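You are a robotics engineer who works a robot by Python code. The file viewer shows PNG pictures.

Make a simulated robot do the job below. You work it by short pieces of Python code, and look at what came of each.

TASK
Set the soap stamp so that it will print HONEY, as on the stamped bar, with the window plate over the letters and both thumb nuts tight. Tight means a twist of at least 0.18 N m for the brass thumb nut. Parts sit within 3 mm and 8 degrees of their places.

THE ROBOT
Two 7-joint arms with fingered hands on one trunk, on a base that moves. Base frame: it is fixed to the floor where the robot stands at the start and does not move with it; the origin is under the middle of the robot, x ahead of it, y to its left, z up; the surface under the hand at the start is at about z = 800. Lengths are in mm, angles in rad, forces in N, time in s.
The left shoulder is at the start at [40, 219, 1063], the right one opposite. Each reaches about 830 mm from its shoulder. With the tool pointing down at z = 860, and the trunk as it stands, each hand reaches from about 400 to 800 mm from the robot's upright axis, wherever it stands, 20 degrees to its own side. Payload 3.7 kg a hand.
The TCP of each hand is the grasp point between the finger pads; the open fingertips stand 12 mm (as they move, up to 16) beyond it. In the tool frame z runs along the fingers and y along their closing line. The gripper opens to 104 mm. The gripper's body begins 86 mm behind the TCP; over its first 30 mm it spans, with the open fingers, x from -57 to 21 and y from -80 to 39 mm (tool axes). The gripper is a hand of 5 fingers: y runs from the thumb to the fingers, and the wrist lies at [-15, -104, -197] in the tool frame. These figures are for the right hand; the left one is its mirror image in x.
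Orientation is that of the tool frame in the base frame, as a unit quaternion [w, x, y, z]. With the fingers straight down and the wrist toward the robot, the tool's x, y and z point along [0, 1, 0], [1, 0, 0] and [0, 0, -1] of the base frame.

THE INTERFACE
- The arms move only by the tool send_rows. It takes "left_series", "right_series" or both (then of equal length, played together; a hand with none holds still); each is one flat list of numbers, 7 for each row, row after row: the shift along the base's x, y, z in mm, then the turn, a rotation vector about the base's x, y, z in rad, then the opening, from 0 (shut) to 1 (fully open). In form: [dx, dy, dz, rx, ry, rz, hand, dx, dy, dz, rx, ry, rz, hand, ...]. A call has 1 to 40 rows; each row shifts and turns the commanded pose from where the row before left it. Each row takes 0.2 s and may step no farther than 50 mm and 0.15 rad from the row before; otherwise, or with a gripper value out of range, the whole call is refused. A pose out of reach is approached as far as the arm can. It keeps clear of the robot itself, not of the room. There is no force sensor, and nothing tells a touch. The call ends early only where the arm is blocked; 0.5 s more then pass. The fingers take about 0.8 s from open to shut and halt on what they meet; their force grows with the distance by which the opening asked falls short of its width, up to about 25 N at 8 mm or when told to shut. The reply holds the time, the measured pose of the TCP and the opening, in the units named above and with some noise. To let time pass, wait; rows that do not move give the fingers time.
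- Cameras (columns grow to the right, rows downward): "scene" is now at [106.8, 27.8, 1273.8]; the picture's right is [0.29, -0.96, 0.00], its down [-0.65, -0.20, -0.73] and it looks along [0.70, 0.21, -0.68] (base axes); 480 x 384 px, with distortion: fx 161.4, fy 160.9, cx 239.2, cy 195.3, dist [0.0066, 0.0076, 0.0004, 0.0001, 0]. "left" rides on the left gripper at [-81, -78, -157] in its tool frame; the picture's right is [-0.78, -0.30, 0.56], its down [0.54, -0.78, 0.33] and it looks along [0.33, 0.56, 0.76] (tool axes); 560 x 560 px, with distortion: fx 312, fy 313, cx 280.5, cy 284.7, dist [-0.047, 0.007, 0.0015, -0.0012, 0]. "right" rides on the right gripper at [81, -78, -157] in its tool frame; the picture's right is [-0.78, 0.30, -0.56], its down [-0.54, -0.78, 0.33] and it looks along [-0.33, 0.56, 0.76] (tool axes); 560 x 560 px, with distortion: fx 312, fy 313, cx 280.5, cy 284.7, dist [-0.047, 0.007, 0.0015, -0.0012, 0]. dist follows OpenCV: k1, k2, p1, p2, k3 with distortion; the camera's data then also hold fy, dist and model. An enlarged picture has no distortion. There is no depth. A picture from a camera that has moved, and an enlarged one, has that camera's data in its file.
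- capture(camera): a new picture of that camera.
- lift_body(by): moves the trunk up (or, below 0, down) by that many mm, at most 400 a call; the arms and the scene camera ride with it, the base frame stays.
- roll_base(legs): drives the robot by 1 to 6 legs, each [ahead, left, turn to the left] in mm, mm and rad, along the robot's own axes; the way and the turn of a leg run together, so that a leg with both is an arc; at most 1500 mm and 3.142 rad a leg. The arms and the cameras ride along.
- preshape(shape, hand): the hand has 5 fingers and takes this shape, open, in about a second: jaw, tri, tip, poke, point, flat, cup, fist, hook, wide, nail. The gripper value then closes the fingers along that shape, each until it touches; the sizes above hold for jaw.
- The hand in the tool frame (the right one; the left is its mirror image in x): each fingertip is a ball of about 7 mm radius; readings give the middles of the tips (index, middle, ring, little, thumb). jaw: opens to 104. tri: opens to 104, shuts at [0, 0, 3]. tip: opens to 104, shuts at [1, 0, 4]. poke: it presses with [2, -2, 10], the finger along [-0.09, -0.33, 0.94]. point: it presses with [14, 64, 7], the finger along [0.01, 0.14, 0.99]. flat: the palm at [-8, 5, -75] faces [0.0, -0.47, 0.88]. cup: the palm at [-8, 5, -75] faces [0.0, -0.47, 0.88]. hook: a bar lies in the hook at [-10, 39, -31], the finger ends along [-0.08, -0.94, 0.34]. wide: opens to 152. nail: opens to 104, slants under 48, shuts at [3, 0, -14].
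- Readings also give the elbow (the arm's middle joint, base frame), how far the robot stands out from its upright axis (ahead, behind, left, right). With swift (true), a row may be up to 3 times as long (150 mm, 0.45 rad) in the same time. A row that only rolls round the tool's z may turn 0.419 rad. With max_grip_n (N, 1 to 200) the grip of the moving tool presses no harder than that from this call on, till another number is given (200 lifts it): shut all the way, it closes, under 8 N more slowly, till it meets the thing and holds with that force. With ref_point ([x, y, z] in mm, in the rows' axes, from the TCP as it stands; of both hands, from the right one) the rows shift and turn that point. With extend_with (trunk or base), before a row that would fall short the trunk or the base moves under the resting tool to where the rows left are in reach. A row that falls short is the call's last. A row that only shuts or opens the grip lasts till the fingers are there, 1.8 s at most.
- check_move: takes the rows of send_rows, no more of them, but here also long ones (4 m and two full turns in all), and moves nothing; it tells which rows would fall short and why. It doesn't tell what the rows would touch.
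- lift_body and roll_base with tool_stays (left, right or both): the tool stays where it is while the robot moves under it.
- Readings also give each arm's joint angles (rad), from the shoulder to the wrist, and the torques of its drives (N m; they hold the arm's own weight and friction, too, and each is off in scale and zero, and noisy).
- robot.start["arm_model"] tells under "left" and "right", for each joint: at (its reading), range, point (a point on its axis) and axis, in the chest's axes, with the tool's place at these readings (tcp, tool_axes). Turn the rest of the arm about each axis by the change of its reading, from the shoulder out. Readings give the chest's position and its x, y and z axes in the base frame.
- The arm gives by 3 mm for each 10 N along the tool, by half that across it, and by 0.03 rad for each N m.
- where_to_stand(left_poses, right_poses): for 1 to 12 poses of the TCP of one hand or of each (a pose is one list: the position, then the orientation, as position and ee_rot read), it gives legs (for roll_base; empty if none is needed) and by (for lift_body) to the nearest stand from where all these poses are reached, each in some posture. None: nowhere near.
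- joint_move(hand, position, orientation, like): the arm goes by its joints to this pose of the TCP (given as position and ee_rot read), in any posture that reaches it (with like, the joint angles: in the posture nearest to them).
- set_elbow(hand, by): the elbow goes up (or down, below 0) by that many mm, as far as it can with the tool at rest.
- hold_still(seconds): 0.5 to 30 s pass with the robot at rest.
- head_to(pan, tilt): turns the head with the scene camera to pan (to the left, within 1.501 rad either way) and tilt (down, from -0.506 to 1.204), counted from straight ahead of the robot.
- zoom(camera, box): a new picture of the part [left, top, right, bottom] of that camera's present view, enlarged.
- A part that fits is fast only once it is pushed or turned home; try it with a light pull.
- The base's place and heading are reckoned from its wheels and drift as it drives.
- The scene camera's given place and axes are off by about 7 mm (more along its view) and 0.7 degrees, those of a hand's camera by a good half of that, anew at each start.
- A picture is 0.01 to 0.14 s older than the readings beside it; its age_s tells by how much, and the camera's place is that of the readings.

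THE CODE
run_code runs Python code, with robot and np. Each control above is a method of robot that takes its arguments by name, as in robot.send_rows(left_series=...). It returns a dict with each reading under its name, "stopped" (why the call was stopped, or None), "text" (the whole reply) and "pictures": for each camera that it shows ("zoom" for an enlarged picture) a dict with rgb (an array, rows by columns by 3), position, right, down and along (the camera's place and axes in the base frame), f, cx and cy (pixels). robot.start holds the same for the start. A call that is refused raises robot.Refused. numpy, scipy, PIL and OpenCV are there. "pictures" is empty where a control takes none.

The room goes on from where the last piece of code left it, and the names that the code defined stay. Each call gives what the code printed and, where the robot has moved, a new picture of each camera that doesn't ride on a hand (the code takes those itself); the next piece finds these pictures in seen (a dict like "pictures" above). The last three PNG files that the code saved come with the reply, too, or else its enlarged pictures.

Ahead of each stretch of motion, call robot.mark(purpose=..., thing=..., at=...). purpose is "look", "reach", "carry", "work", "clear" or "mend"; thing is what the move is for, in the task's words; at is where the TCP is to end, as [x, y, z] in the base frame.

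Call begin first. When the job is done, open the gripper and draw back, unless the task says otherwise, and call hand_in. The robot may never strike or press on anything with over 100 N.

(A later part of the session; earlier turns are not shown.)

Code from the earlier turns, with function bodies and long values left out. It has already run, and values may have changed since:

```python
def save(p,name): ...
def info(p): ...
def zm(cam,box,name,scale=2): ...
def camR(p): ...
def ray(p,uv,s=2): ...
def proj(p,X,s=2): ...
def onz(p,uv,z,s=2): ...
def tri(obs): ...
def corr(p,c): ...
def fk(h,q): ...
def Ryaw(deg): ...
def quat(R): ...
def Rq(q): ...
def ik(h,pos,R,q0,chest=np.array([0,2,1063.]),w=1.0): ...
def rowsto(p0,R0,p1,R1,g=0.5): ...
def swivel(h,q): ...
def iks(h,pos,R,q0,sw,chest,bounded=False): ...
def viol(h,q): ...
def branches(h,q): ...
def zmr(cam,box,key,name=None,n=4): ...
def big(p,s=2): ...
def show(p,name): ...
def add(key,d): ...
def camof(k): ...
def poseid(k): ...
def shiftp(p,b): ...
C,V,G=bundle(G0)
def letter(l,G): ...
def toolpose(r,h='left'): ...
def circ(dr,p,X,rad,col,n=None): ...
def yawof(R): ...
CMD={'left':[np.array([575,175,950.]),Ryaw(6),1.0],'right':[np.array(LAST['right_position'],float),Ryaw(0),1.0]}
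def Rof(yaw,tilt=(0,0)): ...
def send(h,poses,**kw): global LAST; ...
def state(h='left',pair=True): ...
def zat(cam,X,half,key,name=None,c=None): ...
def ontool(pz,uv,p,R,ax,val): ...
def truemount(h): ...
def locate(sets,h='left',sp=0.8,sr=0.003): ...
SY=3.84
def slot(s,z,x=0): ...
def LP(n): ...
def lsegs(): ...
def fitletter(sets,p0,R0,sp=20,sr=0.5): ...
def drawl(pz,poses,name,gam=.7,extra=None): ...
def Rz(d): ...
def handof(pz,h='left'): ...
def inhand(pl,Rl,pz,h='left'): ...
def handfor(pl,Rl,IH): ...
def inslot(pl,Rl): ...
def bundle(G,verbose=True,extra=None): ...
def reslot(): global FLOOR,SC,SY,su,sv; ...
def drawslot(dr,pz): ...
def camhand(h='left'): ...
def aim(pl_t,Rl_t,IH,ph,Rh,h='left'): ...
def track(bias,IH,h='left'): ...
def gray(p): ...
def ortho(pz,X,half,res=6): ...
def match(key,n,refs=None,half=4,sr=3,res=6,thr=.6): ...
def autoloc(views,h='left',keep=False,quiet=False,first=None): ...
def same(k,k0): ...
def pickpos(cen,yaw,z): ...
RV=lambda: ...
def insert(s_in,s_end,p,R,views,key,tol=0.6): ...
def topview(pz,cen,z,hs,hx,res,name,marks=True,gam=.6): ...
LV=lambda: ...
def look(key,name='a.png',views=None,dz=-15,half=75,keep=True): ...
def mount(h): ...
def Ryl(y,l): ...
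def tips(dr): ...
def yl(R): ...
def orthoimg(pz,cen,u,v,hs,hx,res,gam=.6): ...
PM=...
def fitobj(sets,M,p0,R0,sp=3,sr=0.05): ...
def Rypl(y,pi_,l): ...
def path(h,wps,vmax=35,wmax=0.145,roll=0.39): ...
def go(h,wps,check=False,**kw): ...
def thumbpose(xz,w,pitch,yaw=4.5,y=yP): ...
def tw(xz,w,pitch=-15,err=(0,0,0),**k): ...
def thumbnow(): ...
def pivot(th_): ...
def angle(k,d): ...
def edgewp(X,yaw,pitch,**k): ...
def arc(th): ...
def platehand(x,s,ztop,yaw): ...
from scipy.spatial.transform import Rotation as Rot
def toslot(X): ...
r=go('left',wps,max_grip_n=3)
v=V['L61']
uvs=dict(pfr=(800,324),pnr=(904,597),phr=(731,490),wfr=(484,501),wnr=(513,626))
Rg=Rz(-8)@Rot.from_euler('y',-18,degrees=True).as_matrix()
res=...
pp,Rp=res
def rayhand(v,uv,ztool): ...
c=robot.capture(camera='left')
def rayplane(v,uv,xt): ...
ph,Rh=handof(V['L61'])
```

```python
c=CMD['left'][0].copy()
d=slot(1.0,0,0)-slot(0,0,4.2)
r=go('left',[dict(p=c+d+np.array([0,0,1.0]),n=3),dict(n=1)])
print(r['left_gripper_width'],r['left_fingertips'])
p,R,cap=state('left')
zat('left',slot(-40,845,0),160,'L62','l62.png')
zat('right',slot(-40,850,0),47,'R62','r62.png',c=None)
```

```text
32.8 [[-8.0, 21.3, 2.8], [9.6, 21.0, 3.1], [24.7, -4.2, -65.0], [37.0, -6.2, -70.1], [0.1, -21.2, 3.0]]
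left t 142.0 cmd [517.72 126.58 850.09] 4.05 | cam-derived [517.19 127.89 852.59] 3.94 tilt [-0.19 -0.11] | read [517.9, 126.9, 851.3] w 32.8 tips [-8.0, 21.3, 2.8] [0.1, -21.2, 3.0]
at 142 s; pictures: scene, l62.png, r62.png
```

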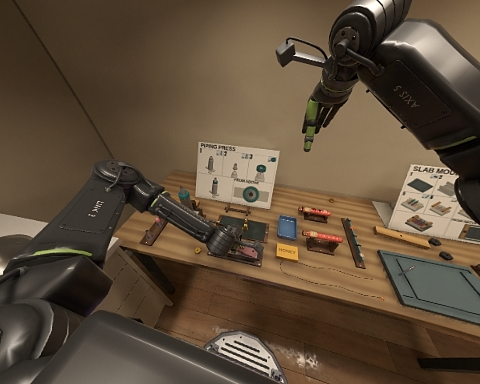

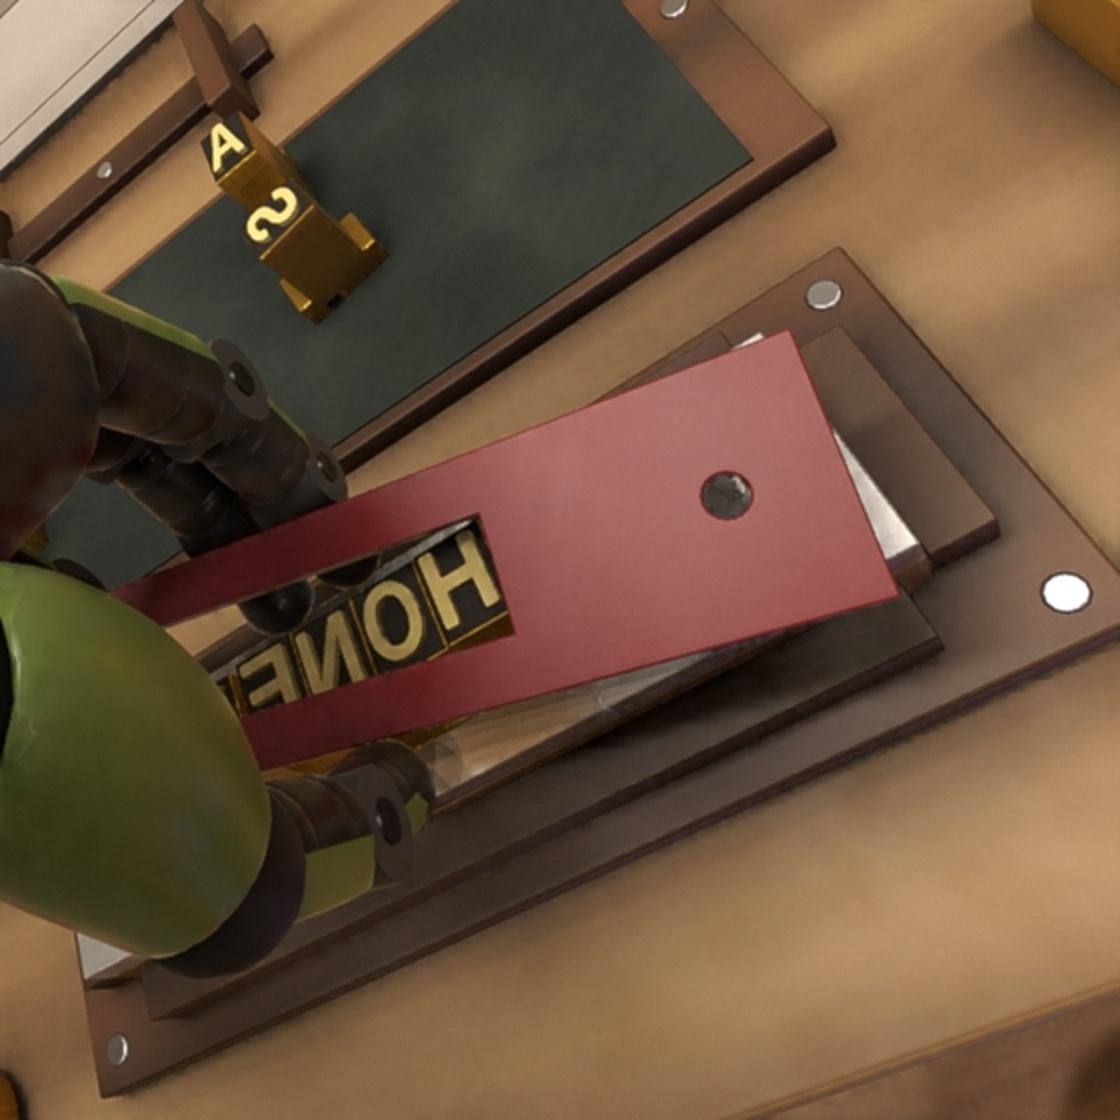

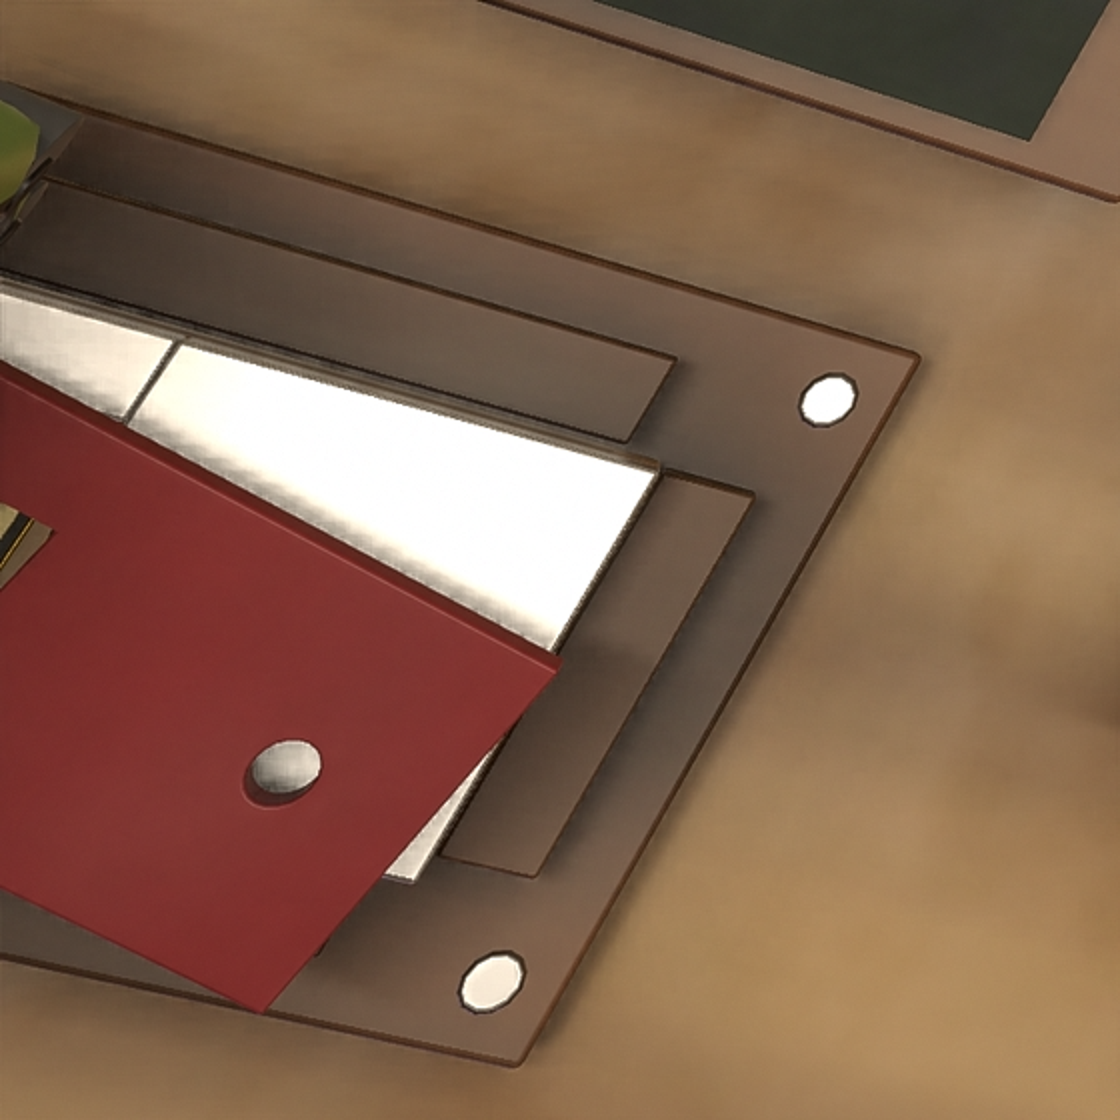

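```python
out=locate([('L62',dict(rfr=(824,294),rnr=(1066,592.5),rnl=(117.5,1049.5),mnr=(753,158)))],'left')
out=locate([('R62',dict(rfr=(828.5,400),rnr=(492.5,982.5),hfr=(660,467),hnr=(414,879),efr=(181,343)))],'right',sp=3,sr=0.01)
v=V['L62']
res=fitobj([(v,dict(pfr=(790,329),pnr=(898,595),phr=(726.5,495),wfr=(481,512),wnr=(517,635))),(V['R62'],dict(pfr=(554,671),pnr=(263,1014),phr=(282,773),wfr=(53,533)))],PM,pp+np.array([-4,0,0]),Rp,5,0.2)
pp,Rp=res
print(inslot(pp,Rp))
ph,Rh=handof(v); print(ph, 'plate top centre in hand',Rh.T@(pp-ph), np.round(Rh.T@Rp,3).tolist())
for y in (-88,-36,-9,0,9,36,88):
  print(y,[np.round(toslot(pp+Rp@np.array([x,y,-4])),1).tolist() for x in (-19.95,-9.85,10.15,19.95)])
for t in r['left_fingertips']: print(toslot(ph+Rh@np.array(t)))
```

```text
located [517.49 127.52 851.61] 3.89 tilt [-0.18 -0.22] corr [0.43 0.11 0.74] [ 0.06  0.1  -0.02] rms px 0.58
located [ 658.66  -31.36 1254.66] 0.06 tilt [-0.31 -0.  ] corr [-0.78 -0.54  0.99] [-0.06 -0.16  0.04] rms px 2.78
obj at [521.14 127.05 861.83] ypr [ -8.32 -14.64   2.67] rms 1.41 sd [0.2  0.1  0.78] [0.66 0.75 0.18]
slot coords: x 1.69 s -0.51 z 861.83 ypr [-12.15 -14.64   2.67]
(np.float64(1.6927154432759983), np.float64(-0.5098975130921495))
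[517.49 127.52 851.61] plate top centre in hand [ -0.76   3.58 -10.23] [[-0.206, 0.979, 0.004], [0.945, 0.2, -0.26], [-0.255, -0.049, -0.966]]
-88 [[-33.6, -82.6, 849.0], [-24.1, -84.7, 851.5], [-5.2, -88.8, 856.6], [4.1, -90.8, 859.0]]
-36 [[-23.3, -31.7, 851.3], [-13.8, -33.8, 853.9], [5.2, -37.9, 858.9], [14.4, -39.8, 861.4]]
-9 [[-17.9, -5.3, 852.5], [-8.4, -7.3, 855.1], [10.5, -11.4, 860.1], [19.8, -13.4, 862.6]]
0 [[-16.2, 3.5, 852.9], [-6.6, 1.5, 855.5], [12.3, -2.6, 860.5], [21.6, -4.6, 863.0]]
9 [[-14.4, 12.3, 853.3], [-4.8, 10.3, 855.9], [14.1, 6.2, 860.9], [23.4, 4.2, 863.4]]
36 [[-9.0, 38.8, 854.5], [0.6, 36.7, 857.1], [19.5, 32.6, 862.1], [28.7, 30.6, 864.6]]
88 [[1.3, 89.7, 856.9], [10.9, 87.6, 859.4], [29.8, 83.5, 864.5], [39.1, 81.6, 867.0]]
[ 19.38  -7.78 848.76]
[ 19.06   9.82 848.4 ]
[ -5.93  25.13 916.53]
[ -7.92  37.45 921.59]
[-23.13   0.27 848.68]
at 142 s; pictures: none, as the robot has not moved
```

```python
c=CMD['left'][0].copy(); ux=Rz(SY)[:,0]
wps=[dict(p=c-1.6*ux+np.array([0,0,-0.6]),n=2),dict(p=c-2.6*ux+np.array([0,0,-0.6]),g=36.3/104,n=1),dict(n=1),dict(p=c-3.2*ux+np.array([0,0,-0.6]),g=40/104,n=1),dict(n=1)]
r=go('left',wps)
print(r['left_gripper_width'],r['left_fingertips'])
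p,R,cap=state('left')
zat('left',slot(-40,845,0),160,'L63','l63.png')
zat('right',slot(-40,850,0),47,'R63','r63.png',c=None)
```

```text
39.2 [[-8.7, 26.2, 3.9], [9.4, 27.0, 4.1], [24.6, -7.5, -56.6], [37.5, -7.3, -63.5], [0.3, -27.9, 3.4]]
left t 143.8 cmd [514.53 126.36 849.49] 4.05 | cam-derived [514.1  127.35 849.95] 3.91 tilt [-0.21 -0.26] | read [515.3, 126.4, 851.6] w 39.2 tips [-8.7, 26.2, 3.9] [0.3, -27.9, 3.4]
at 144 s; pictures: scene, l63.png, r63.png
```

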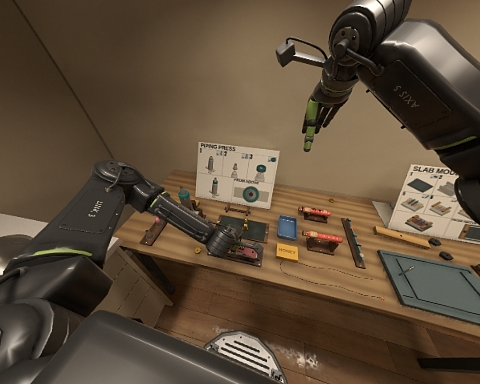

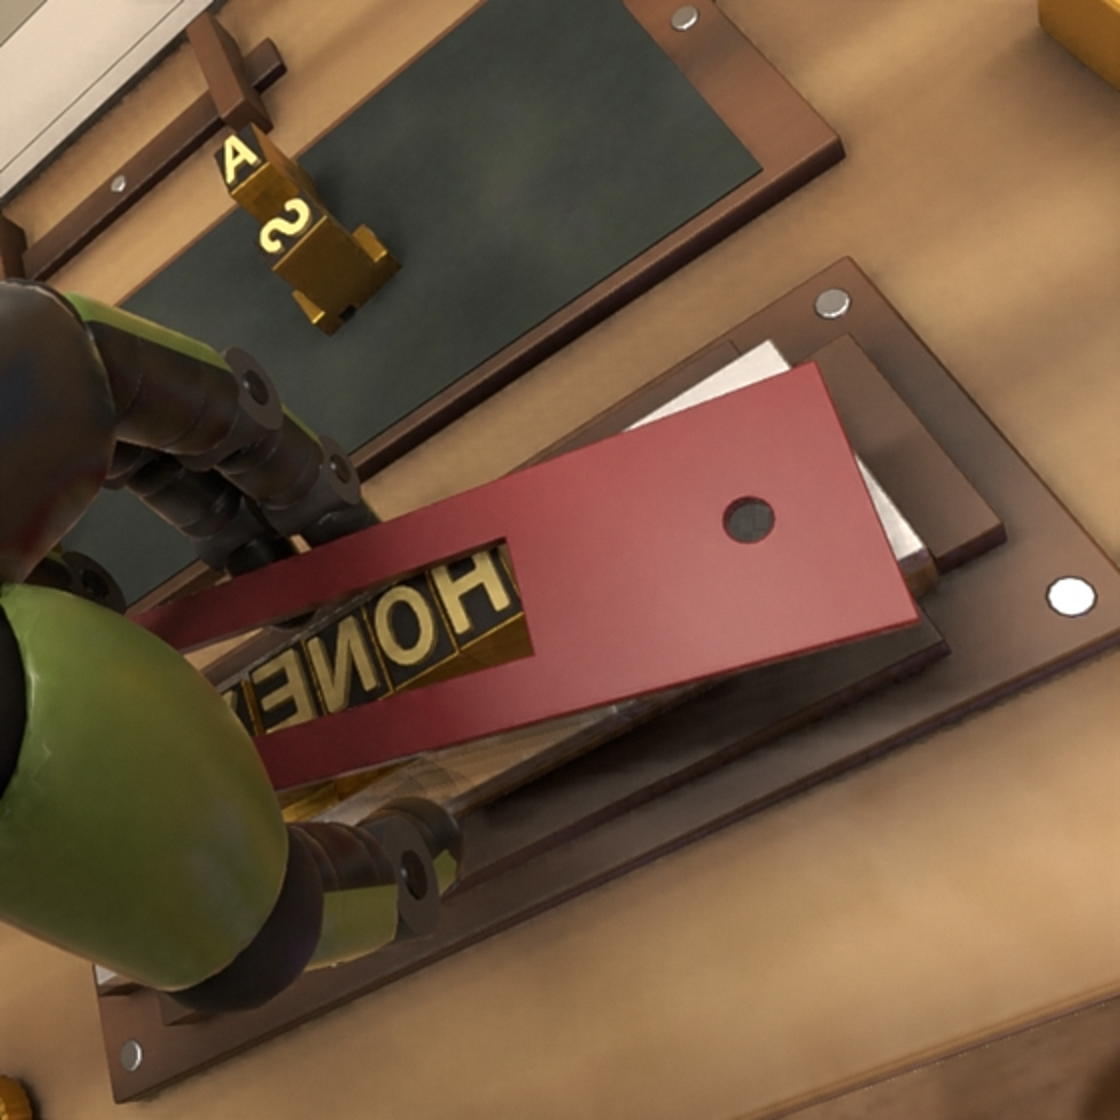

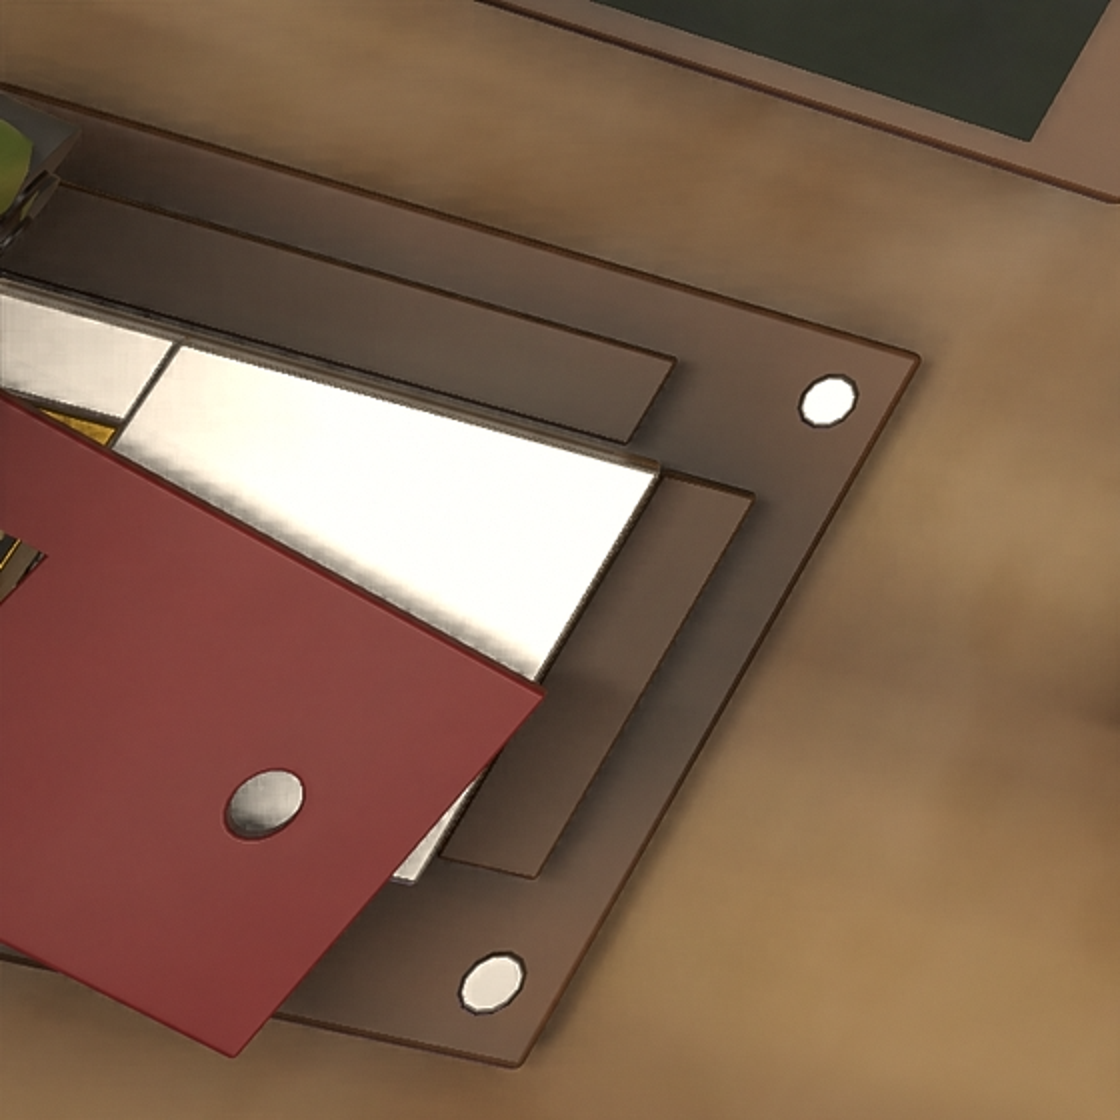

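```python
out=locate([('L63',dict(rfr=(833,302.5),rnr=(1071,596),rnl=(131,1055),mnr=(762,170),hfr=(770,340)))],'left')
out=locate([('R63',dict(rfr=(828.5,400),rnr=(492.5,982.5),hfr=(660,467),hnr=(414,879),efr=(181,343)))],'right',sp=3,sr=0.01)
v=V['L63']
res=fitobj([(v,dict(pfr=(815,361),pnr=(919,621),phr=(749,519.5),wfr=(507,537),wnr=(536,656))),(V['R63'],dict(pfr=(543,694),pnr=(234,1057),phr=(263,805),wfr=(47,555)))],PM,pp+np.array([-1,0,-2]),Rz(-9),5,0.2)
pp,Rp=res
print(inslot(pp,Rp))
ph,Rh=handof(v); print(ph, 'plate top centre in hand',Rh.T@(pp-ph), np.round(Rh.T@Rp,3).tolist())
for y in (-88,-36,-9,0,9,36,88):
  print(y,[np.round(toslot(pp+Rp@np.array([x,y,-4])),1).tolist() for x in (-19.95,-9.85,10.15,19.95)])
for t in r['left_fingertips']: print(toslot(ph+Rh@np.array(t)))
zat('left',slot(-10,857,0),70,'L63b','l63b.png')
```

```text
located [514.64 127.5  851.51] 3.89 tilt [-0.08 -0.26] corr [-0.95 -0.52 -0.92] [ 0.11 -0.05 -0.03] rms px 0.99
located [ 658.62  -31.38 1254.58] 0.06 tilt [-0.32 -0.01] corr [-0.82 -0.5   1.03] [-0.06 -0.16  0.04] rms px 2.79
obj at [518.96 126.65 858.97] ypr [-8.65 -5.18  1.91] rms 1.42 sd [0.22 0.09 0.72] [0.62 0.96 0.16]
slot coords: x -0.52 s -0.76 z 858.97 ypr [-12.48  -5.18   1.91]
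(np.float64(-0.5168579530273703), np.float64(-0.755807566409103))
[514.64 127.5  851.51] plate top centre in hand [-1.17  4.24 -7.46] [[-0.217, 0.976, -0.017], [0.972, 0.214, -0.097], [-0.091, -0.038, -0.995]]
-88 [[-38.3, -82.3, 850.3], [-28.5, -84.5, 851.2], [-9.0, -88.8, 853.0], [0.5, -90.9, 853.9]]
-36 [[-27.2, -31.6, 852.0], [-17.4, -33.7, 852.9], [2.1, -38.0, 854.7], [11.6, -40.1, 855.6]]
-9 [[-21.5, -5.2, 852.9], [-11.6, -7.4, 853.8], [7.8, -11.7, 855.6], [17.3, -13.8, 856.5]]
0 [[-19.5, 3.6, 853.2], [-9.7, 1.4, 854.1], [9.7, -2.9, 855.9], [19.3, -5.0, 856.8]]
9 [[-17.6, 12.4, 853.5], [-7.8, 10.2, 854.4], [11.7, 5.9, 856.2], [21.2, 3.8, 857.1]]
36 [[-11.9, 38.7, 854.4], [-2.0, 36.6, 855.3], [17.4, 32.3, 857.1], [26.9, 30.2, 858.0]]
88 [[-0.8, 89.5, 856.1], [9.0, 87.3, 857.0], [28.5, 83.0, 858.8], [38.0, 80.9, 859.7]]
[ 21.43  -8.31 847.6 ]
[ 22.21   9.79 847.32]
[-12.2   25.21 908.01]
[-12.    38.14 914.86]
[-32.67   0.63 848.16]
at 144 s; pictures: l63b.png
```

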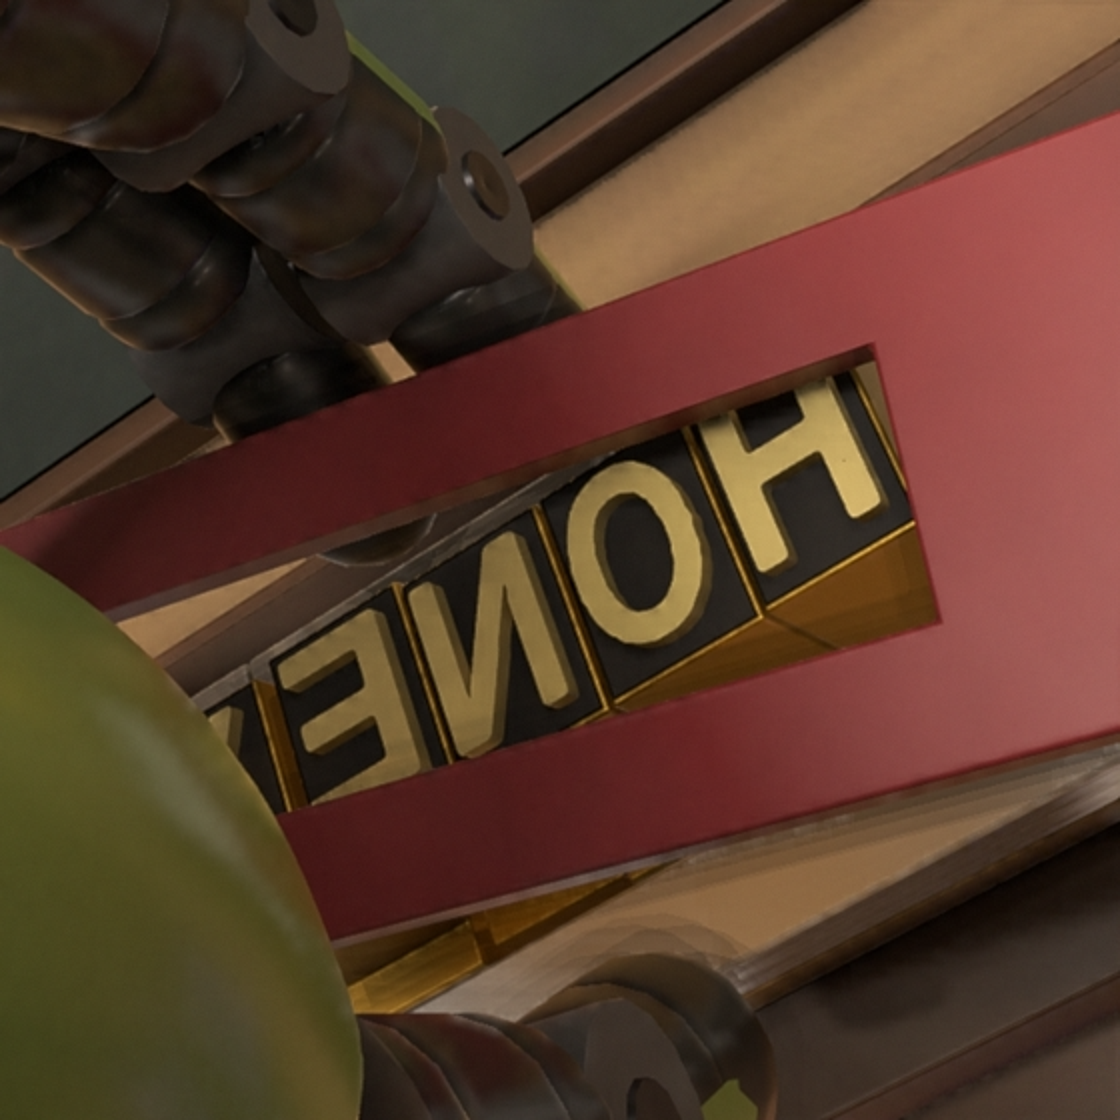

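```python
c=CMD['left'][0].copy()
wps=[dict(p=np.array([518.6,126.0,849.5]),yaw=0,g=47/104,n=1),dict(p=np.array([520.1,125.6,852.3]),yaw=-5,n=1),dict(p=np.array([520.2,125.5,855.8]),yaw=-8.2,n=2),dict(n=1)]
r=go('left',wps)
print(r['left_gripper_width'],r['left_fingertips'])
p,R,cap=state('left')
zat('left',slot(-40,845,0),170,'L64','l64.png')
zat('right',slot(-40,850,0),47,'R64','r64.png',c=None)
```

```text
45.5 [[-9.4, 31.2, 4.2], [9.0, 30.4, 3.9], [24.8, -6.6, -54.9], [36.9, -7.7, -62.8], [0.4, -31.7, 2.2]]
left t 145.3 cmd [520.2 125.5 855.8] -8.2 | cam-derived [520.5  127.93 856.58] -8.23 tilt [ 0.02 -0.04] | read [519.8, 126.8, 857.7] w 45.5 tips [-9.4, 31.2, 4.2] [0.4, -31.7, 2.2]
at 145 s; pictures: scene, l64.png, r64.png
```

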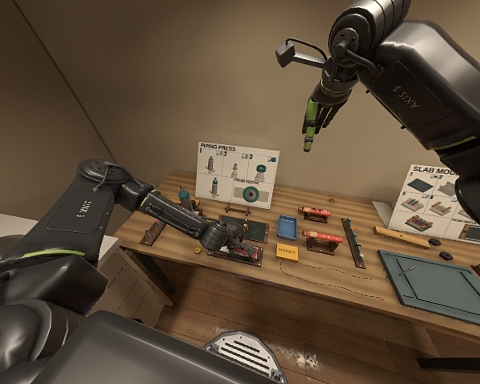

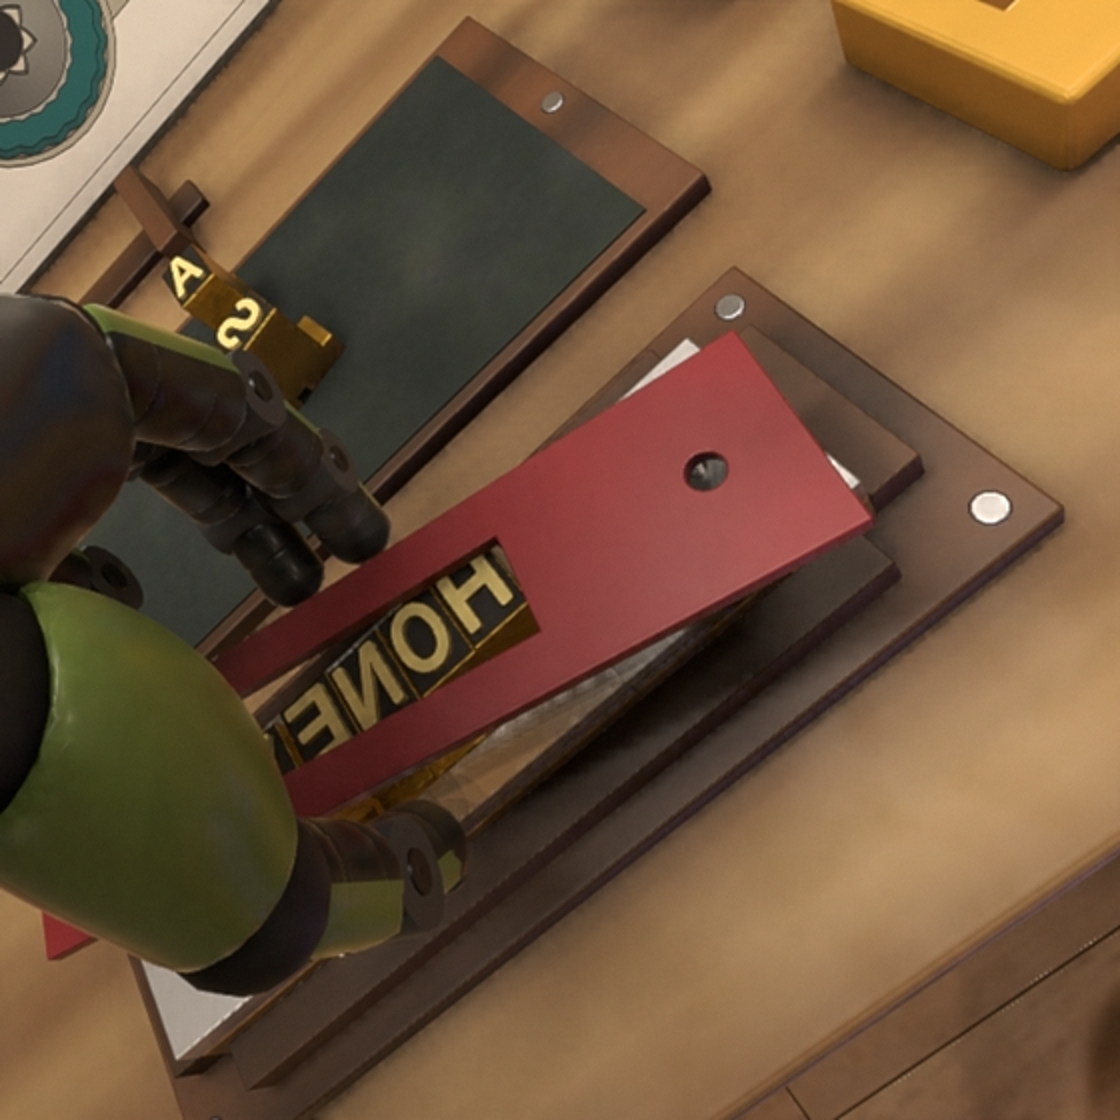

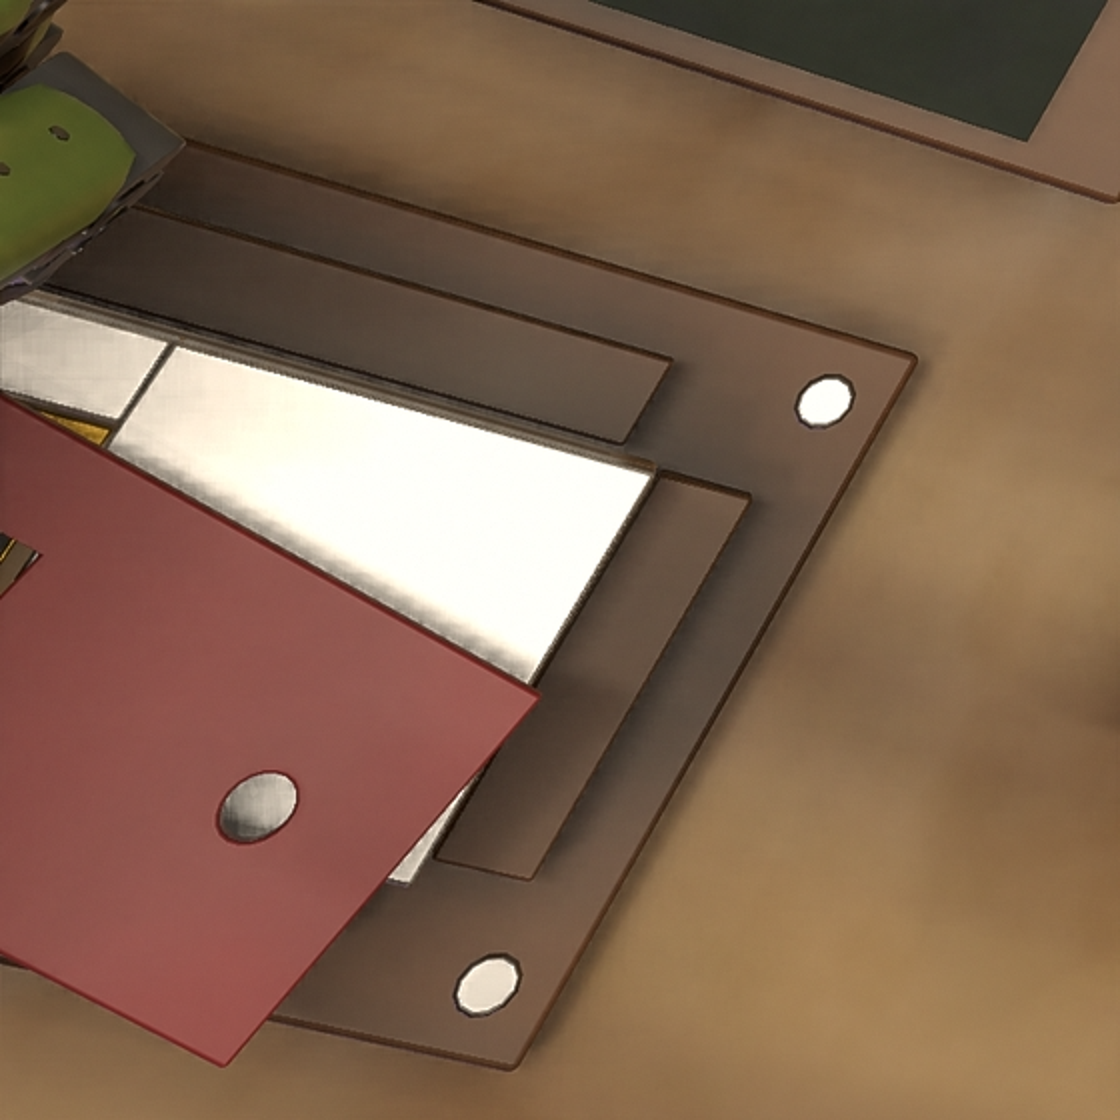

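```python
out=locate([('L64',dict(rfr=(730.5,306.5),rnr=(991,507.5),mnr=(646,210),mfr=(439,56),riv=(552,102),hfr=(689,338),hnl=(177,1060)))],'left')
out=locate([('R64',dict(rfr=(824.5,401),rnr=(487.5,985),hfr=(655,468),hnr=(409,882),efr=(174,345)))],'right',sp=3,sr=0.01)
v=V['L64']
uvs=dict(pfr=(733,329),pnr=(872,517),lnr=(876,526),phr=(706,471),wfr=(498,535),wnr=(541,630),lnl=(49,960))
for sets in ([(v,uvs)],[(v,uvs),(V['R64'],dict(pfr=(539,696),pnr=(224,1067),phr=(257,807),wfr=(43,554)))]):
    res=fitobj(sets,PM,pp,Rz(-9),5,0.2)
    pp,Rp=res
    print(inslot(pp,Rp))
    ph,Rh=handof(v); print(ph, 'plate top centre in hand',Rh.T@(pp-ph), np.round(Rh.T@Rp,3).tolist())
for n in ('pfr','pnr','phr','wfr','wnr'): print(n,toslot(onz(v,uvs[n],859.3)),toslot(onz(v,uvs[n],857.8)))
```

```text
located [520.34 127.21 856.73] -8.37 tilt [ 0.03 -0.12] corr [ 0.23 -0.02 -0.46] [0.12 0.09 0.06] rms px 0.84
located [ 658.93  -31.95 1253.51] 0.01 tilt [-0.31  0.02] corr [-0.79 -0.65  1.45] [-0.15 -0.12  0.13] rms px 2.84
obj at [520.17 126.56 860.33] ypr [-8.53  1.01  1.59] rms 1.42 sd [0.29 0.14 0.57] [0.41 1.6  0.21]
slot coords: x 0.69 s -0.93 z 860.33 ypr [-12.35   1.01   1.59]
(np.float64(0.6940886613409234), np.float64(-0.9251216603723299))
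[520.34 127.21 856.73] plate top centre in hand [-0.67 -0.07 -3.6 ] [[-0.003, 1.0, -0.03], [1.0, 0.003, 0.018], [0.018, -0.03, -0.999]]
obj at [519.72 126.57 861.21] ypr [-8.75  0.85  1.05] rms 1.78 sd [0.2  0.11 0.35] [0.21 1.27 0.14]
slot coords: x 0.24 s -0.89 z 861.21 ypr [-12.58   0.85   1.05]
(np.float64(0.24377778674634518), np.float64(-0.8905870694193115))
[520.34 127.21 856.73] plate top centre in hand [-0.74 -0.52 -4.48] [[-0.007, 1.0, -0.02], [1.0, 0.007, 0.016], [0.016, -0.02, -1.0]]
pfr [  0.85 -91.06 859.3 ] [  1.73 -91.36 857.8 ]
pnr [-37.89 -82.46 859.3 ] [-37.39 -82.67 857.8 ]
phr [-15.18 -71.24 859.3 ] [-14.46 -71.34 857.8 ]
wfr [  2.31 -38.38 859.3 ] [  3.21 -38.16 857.8 ]
wnr [-16.95 -33.86 859.3 ] [-16.25 -33.59 857.8 ]
at 145 s; pictures: none, as the robot has not moved
```

```python
c=CMD['left'][0].copy()
r=go('left',[dict(p=c+np.array([0,-0.5,2.6]),n=1),dict(n=1),dict(g=0,n=1)],max_grip_n=3)
print(r['left_gripper_width'],r['left_fingertips'],r['left_position'])
if 34<r['left_gripper_width']<41:
    robot.mark(purpose='carry',thing='window plate',at=[519.9,127.5,846.0])
    c=CMD['left'][0].copy()
    r=go('left',[dict(p=c+np.array([0,0.2,3.0]),n=1),dict(p=c+np.array([-0.2,0.9,3.2]),yaw=4.2,n=4),dict(n=1)])
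    print(r['left_gripper_width'],r['left_fingertips'])
p,R,cap=state('left')
zat('left',slot(-30,845,0),170,'L65','l65.png')
zat('left',slot(-12,857,0),65,'L65b','l65b.png')
zat('right',slot(-40,850,0),47,'R65','r65.png',c=None)
```

```text
36.3 [[-8.6, 24.9, 4.4], [9.5, 24.6, 4.3], [25.1, -7.2, -57.5], [36.4, -8.3, -63.6], [0.1, -26.6, 3.2]] [519.8, 125.3, 859.2]
35.7 [[-9.6, 24.3, 3.9], [9.5, 24.6, 4.3], [25.5, -7.5, -59.6], [36.0, -7.7, -66.5], [0.1, -26.6, 3.2]]
left t 148.3 cmd [520.  125.9 861.6] 4.2 | cam-derived [519.26 127.55 862.86] 4.28 tilt [ 0.06 -0.14] | read [519.8, 126.9, 862.1] w 35.7 tips [-9.6, 24.3, 3.9] [0.1, -26.6, 3.2]
at 148 s; pictures: scene, l65.png, l65b.png, r65.png
```

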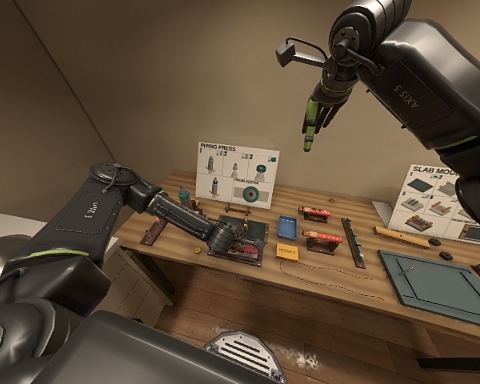

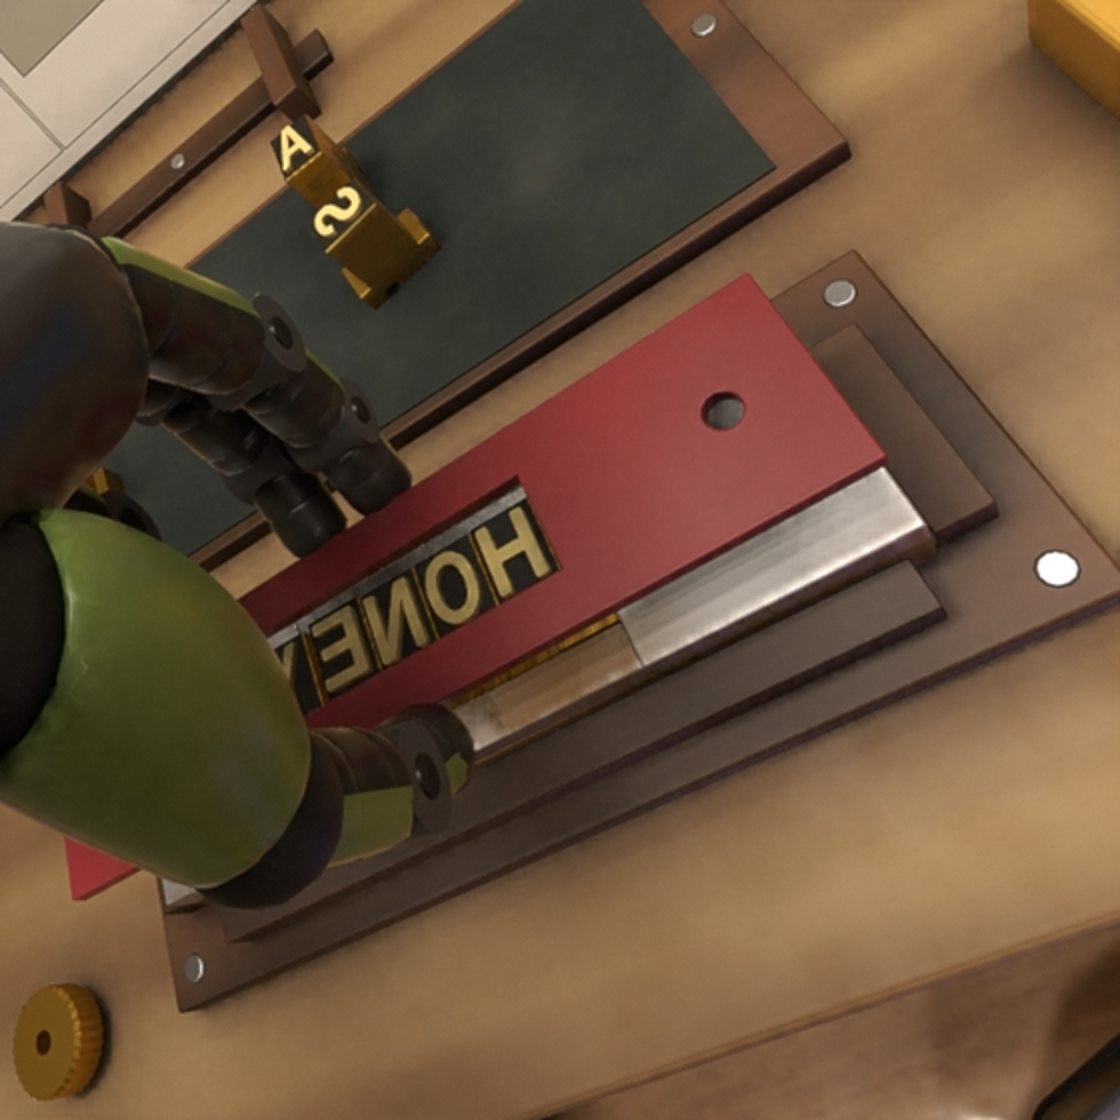

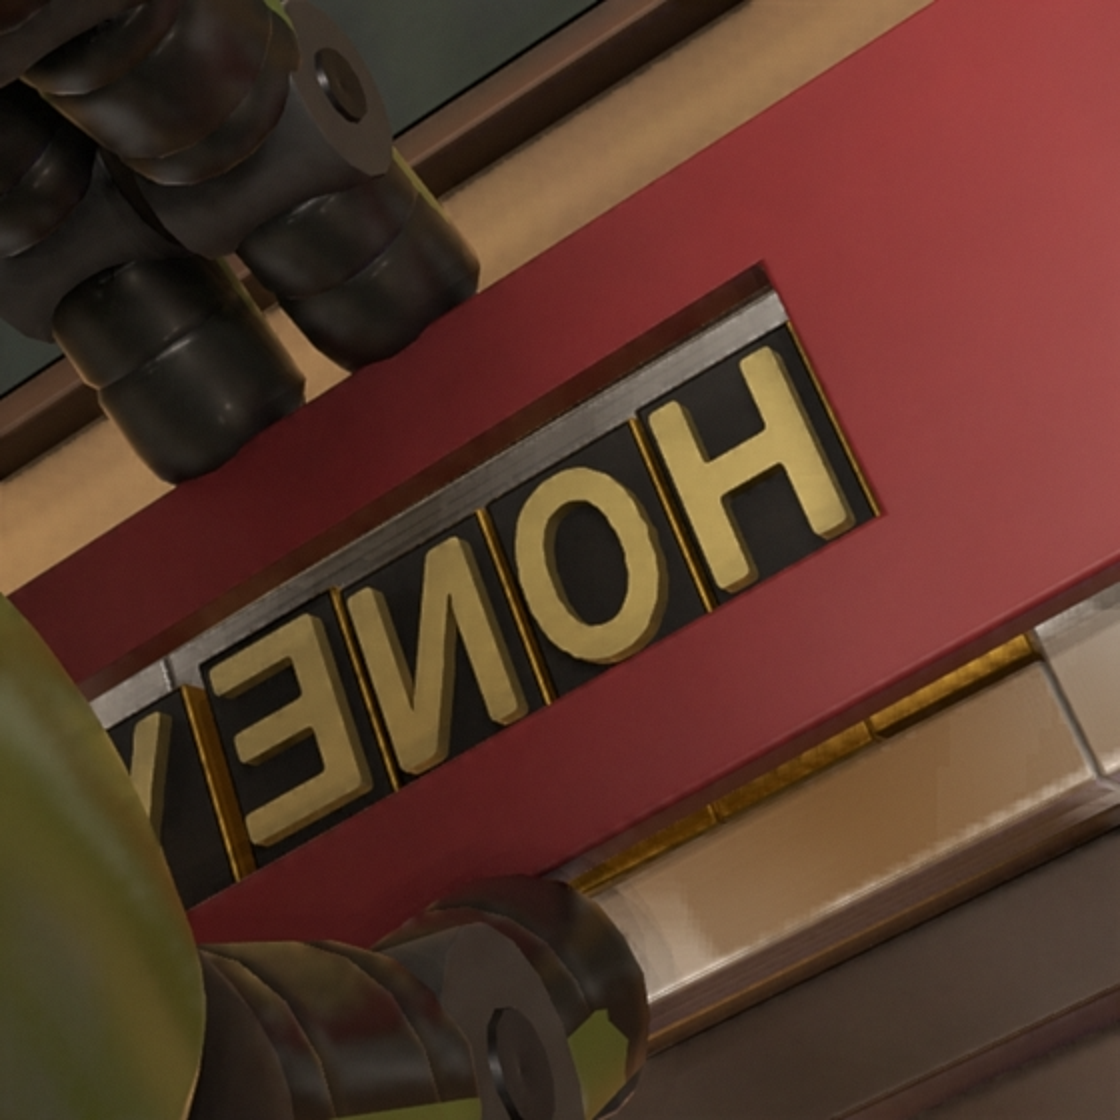

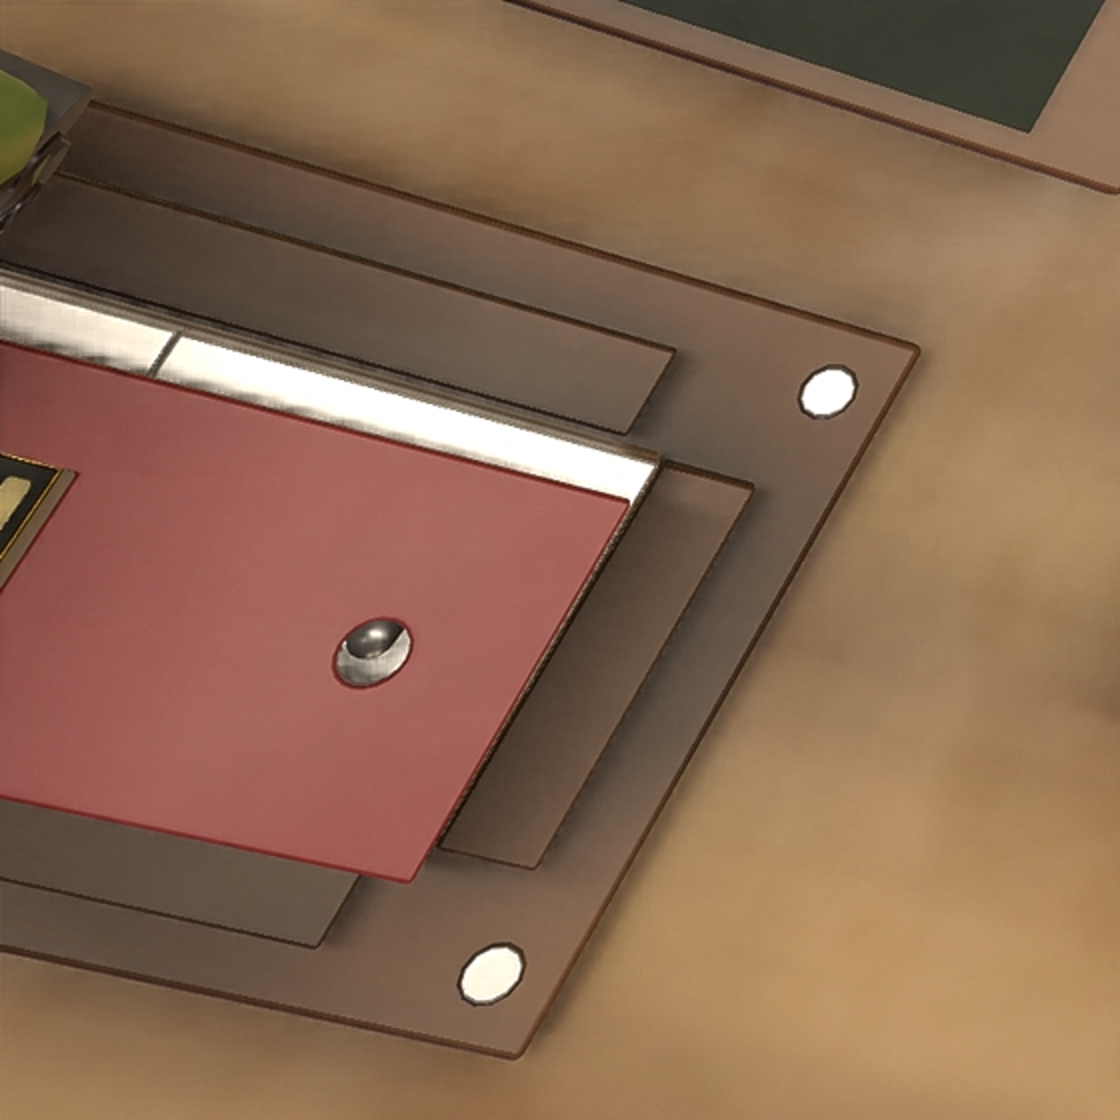

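```python
out=locate([('L65',dict(rfr=(840,292.5),rnr=(1057,568.5),rnl=(194.5,968.5),mnr=(775,167),riv=(703.5,25),enr=(642,666),hnr=(926,527)))],'left')
same('L65b','L65')
out=locate([('R65',dict(rfr=(828,392),rnr=(491,973.5),hfr=(659,458),efr=(179,335)))],'right',sp=3,sr=0.01)
v=V['L65']
uvs=dict(pfr=(748,272),pnr=(885,457),lnr=(888,466),phr=(722.5,411),wfr=(518,475),wnr=(560,570),lnl=(75,900))
ub=dict(wfr=(763,260),wnr=(881,515))
ur=dict(pfr=(630,501),pnr=(412,883),phr=(372,653),wfr=(78,471))
for sets in ([(v,uvs),(V['L65b'],ub)],[(v,uvs),(V['L65b'],ub),(V['R65'],ur)]):
    res=fitobj(sets,PM,slot(0,862,0),Rz(3.8),5,0.2)
    pp,Rp=res
    print(inslot(pp,Rp))
    ph,Rh=handof(v); print(ph, 'plate top centre in hand',Rh.T@(pp-ph), np.round(Rh.T@Rp,3).tolist())
    for n in ('wfr','wnr','wfl','wnl','phr','phl'): print('  ',n,toslot(pp+Rp@np.array(PM[n])))
for nm,uv in dict(Hfr=(787,323),Hfl=(640,412),Ofr=(631,420),Nfr=(478,510),Efr=(330,590),Efl=(200,664),Yfr=(184,686)).items(): print(nm,toslot(onz(V['L65b'],uv,853.8)))
print('H far right, right cam',toslot(onz(V['R65'],(60,470),853.8)))
print('stud, right cam',toslot(onz(V['R65'],(374,627),845)))
```

```text
located [519.7  126.26 863.08] 4.22 tilt [ 0.02 -0.21] corr [ 0.49 -0.95 -0.43] [0.03 0.1  0.02] rms px 1.41
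located [ 657.96  -30.94 1255.4 ] -0.08 tilt [-0.24 -0.1 ] corr [-0.95 -0.04  0.01] [-0.16  0.09  0.08] rms px 2.62
obj at [518.58 126.35 862.65] ypr [4.72 1.74 1.62] rms 2.13 sd [0.25 0.13 0.45] [0.42 0.83 0.16]
slot coords: x -0.91 s -1.03 z 862.65 ypr [0.89 1.74 1.62]
(np.float64(-0.9071318239306828), np.float64(-1.0323473765731834))
[519.7  126.26 863.08] plate top centre in hand [ 0.17 -1.1   0.43] [[0.009, 0.999, -0.032], [0.999, -0.008, 0.031], [0.03, -0.032, -0.999]]
   wfr [  9.77 -36.96 861.32]
   wnr [-10.22 -37.27 861.93]
   wfl [  8.7   35.21 863.37]
   wnl [-11.28  34.9  863.97]
   phr [  0.51 -73.19 860.6 ]
   phl [ -1.62  71.14 864.68]
obj at [518.21 126.28 863.2 ] ypr [4.65 1.16 1.3 ] rms 1.98 sd [0.16 0.09 0.41] [0.39 1.05 0.13]
slot coords: x -1.29 s -1.08 z 863.20 ypr [0.82 1.16 1.3 ]
(np.float64(-1.2890234517258574), np.float64(-1.0787373470433934))
[519.7  126.26 863.08] plate top centre in hand [ 0.13 -1.48 -0.12] [[0.008, 1.0, -0.026], [1.0, -0.007, 0.02], [0.02, -0.026, -0.999]]
   wfr [  9.36 -37.02 862.17]
   wnr [-10.64 -37.31 862.58]
   wfl [  8.36  35.15 863.81]
   wnl [-11.64  34.87 864.21]
   phr [  0.06 -73.25 861.55]
   phl [ -1.94  71.1  864.83]
Hfr [  8.51 -34.67 853.8 ]
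Hfl [  8.39 -22.03 853.8 ]
Ofr [  8.21 -21.16 853.8 ]
Nfr [  8.25  -7.42 853.8 ]
Efr [  8.81   6.34 853.8 ]
Efl [  9.05  19.11 853.8 ]
Yfr [  8.13  21.04 853.8 ]
H far right, right cam [  8.39 -34.66 853.8 ]
stud, right cam [  0.48 -71.57 845.  ]
at 148 s; pictures: none, as the robot has not moved
```

```python
c=CMD['left'][0].copy(); ux=Rz(SY)[:,0]; us=Rz(SY)[:,1]
d=0.9*ux+1.0*us
r=go('left',[dict(p=c+d+np.array([0,0,-1.5]),yaw=3.4,n=1),dict(n=1),dict(p=c+d+np.array([0,0,-9.5]),n=3),dict(n=1)])
print(r['left_gripper_width'],r['left_fingertips'])
p,R,cap=state('left')
zat('left',slot(-30,845,0),175,'L66','l66.png')
zat('left',slot(-12,855,0),65,'L66b','l66b.png')
zat('right',slot(-40,850,0),47,'R66','r66.png',c=None)
```

```text
36.4 [[-9.6, 24.3, 3.9], [9.5, 24.6, 4.3], [25.0, -6.5, -60.4], [36.5, -6.8, -67.5], [1.0, -27.2, 3.2]]
left t 149.6 cmd [520.83 126.96 852.1 ] 3.4 | cam-derived [519.22 129.28 853.56] 3.44 tilt [-0.17 -0.35] | read [519.7, 127.7, 854.4] w 36.4 tips [-9.6, 24.3, 3.9] [1.0, -27.2, 3.2]
at 150 s; pictures: scene, l66.png, l66b.png, r66.png
```

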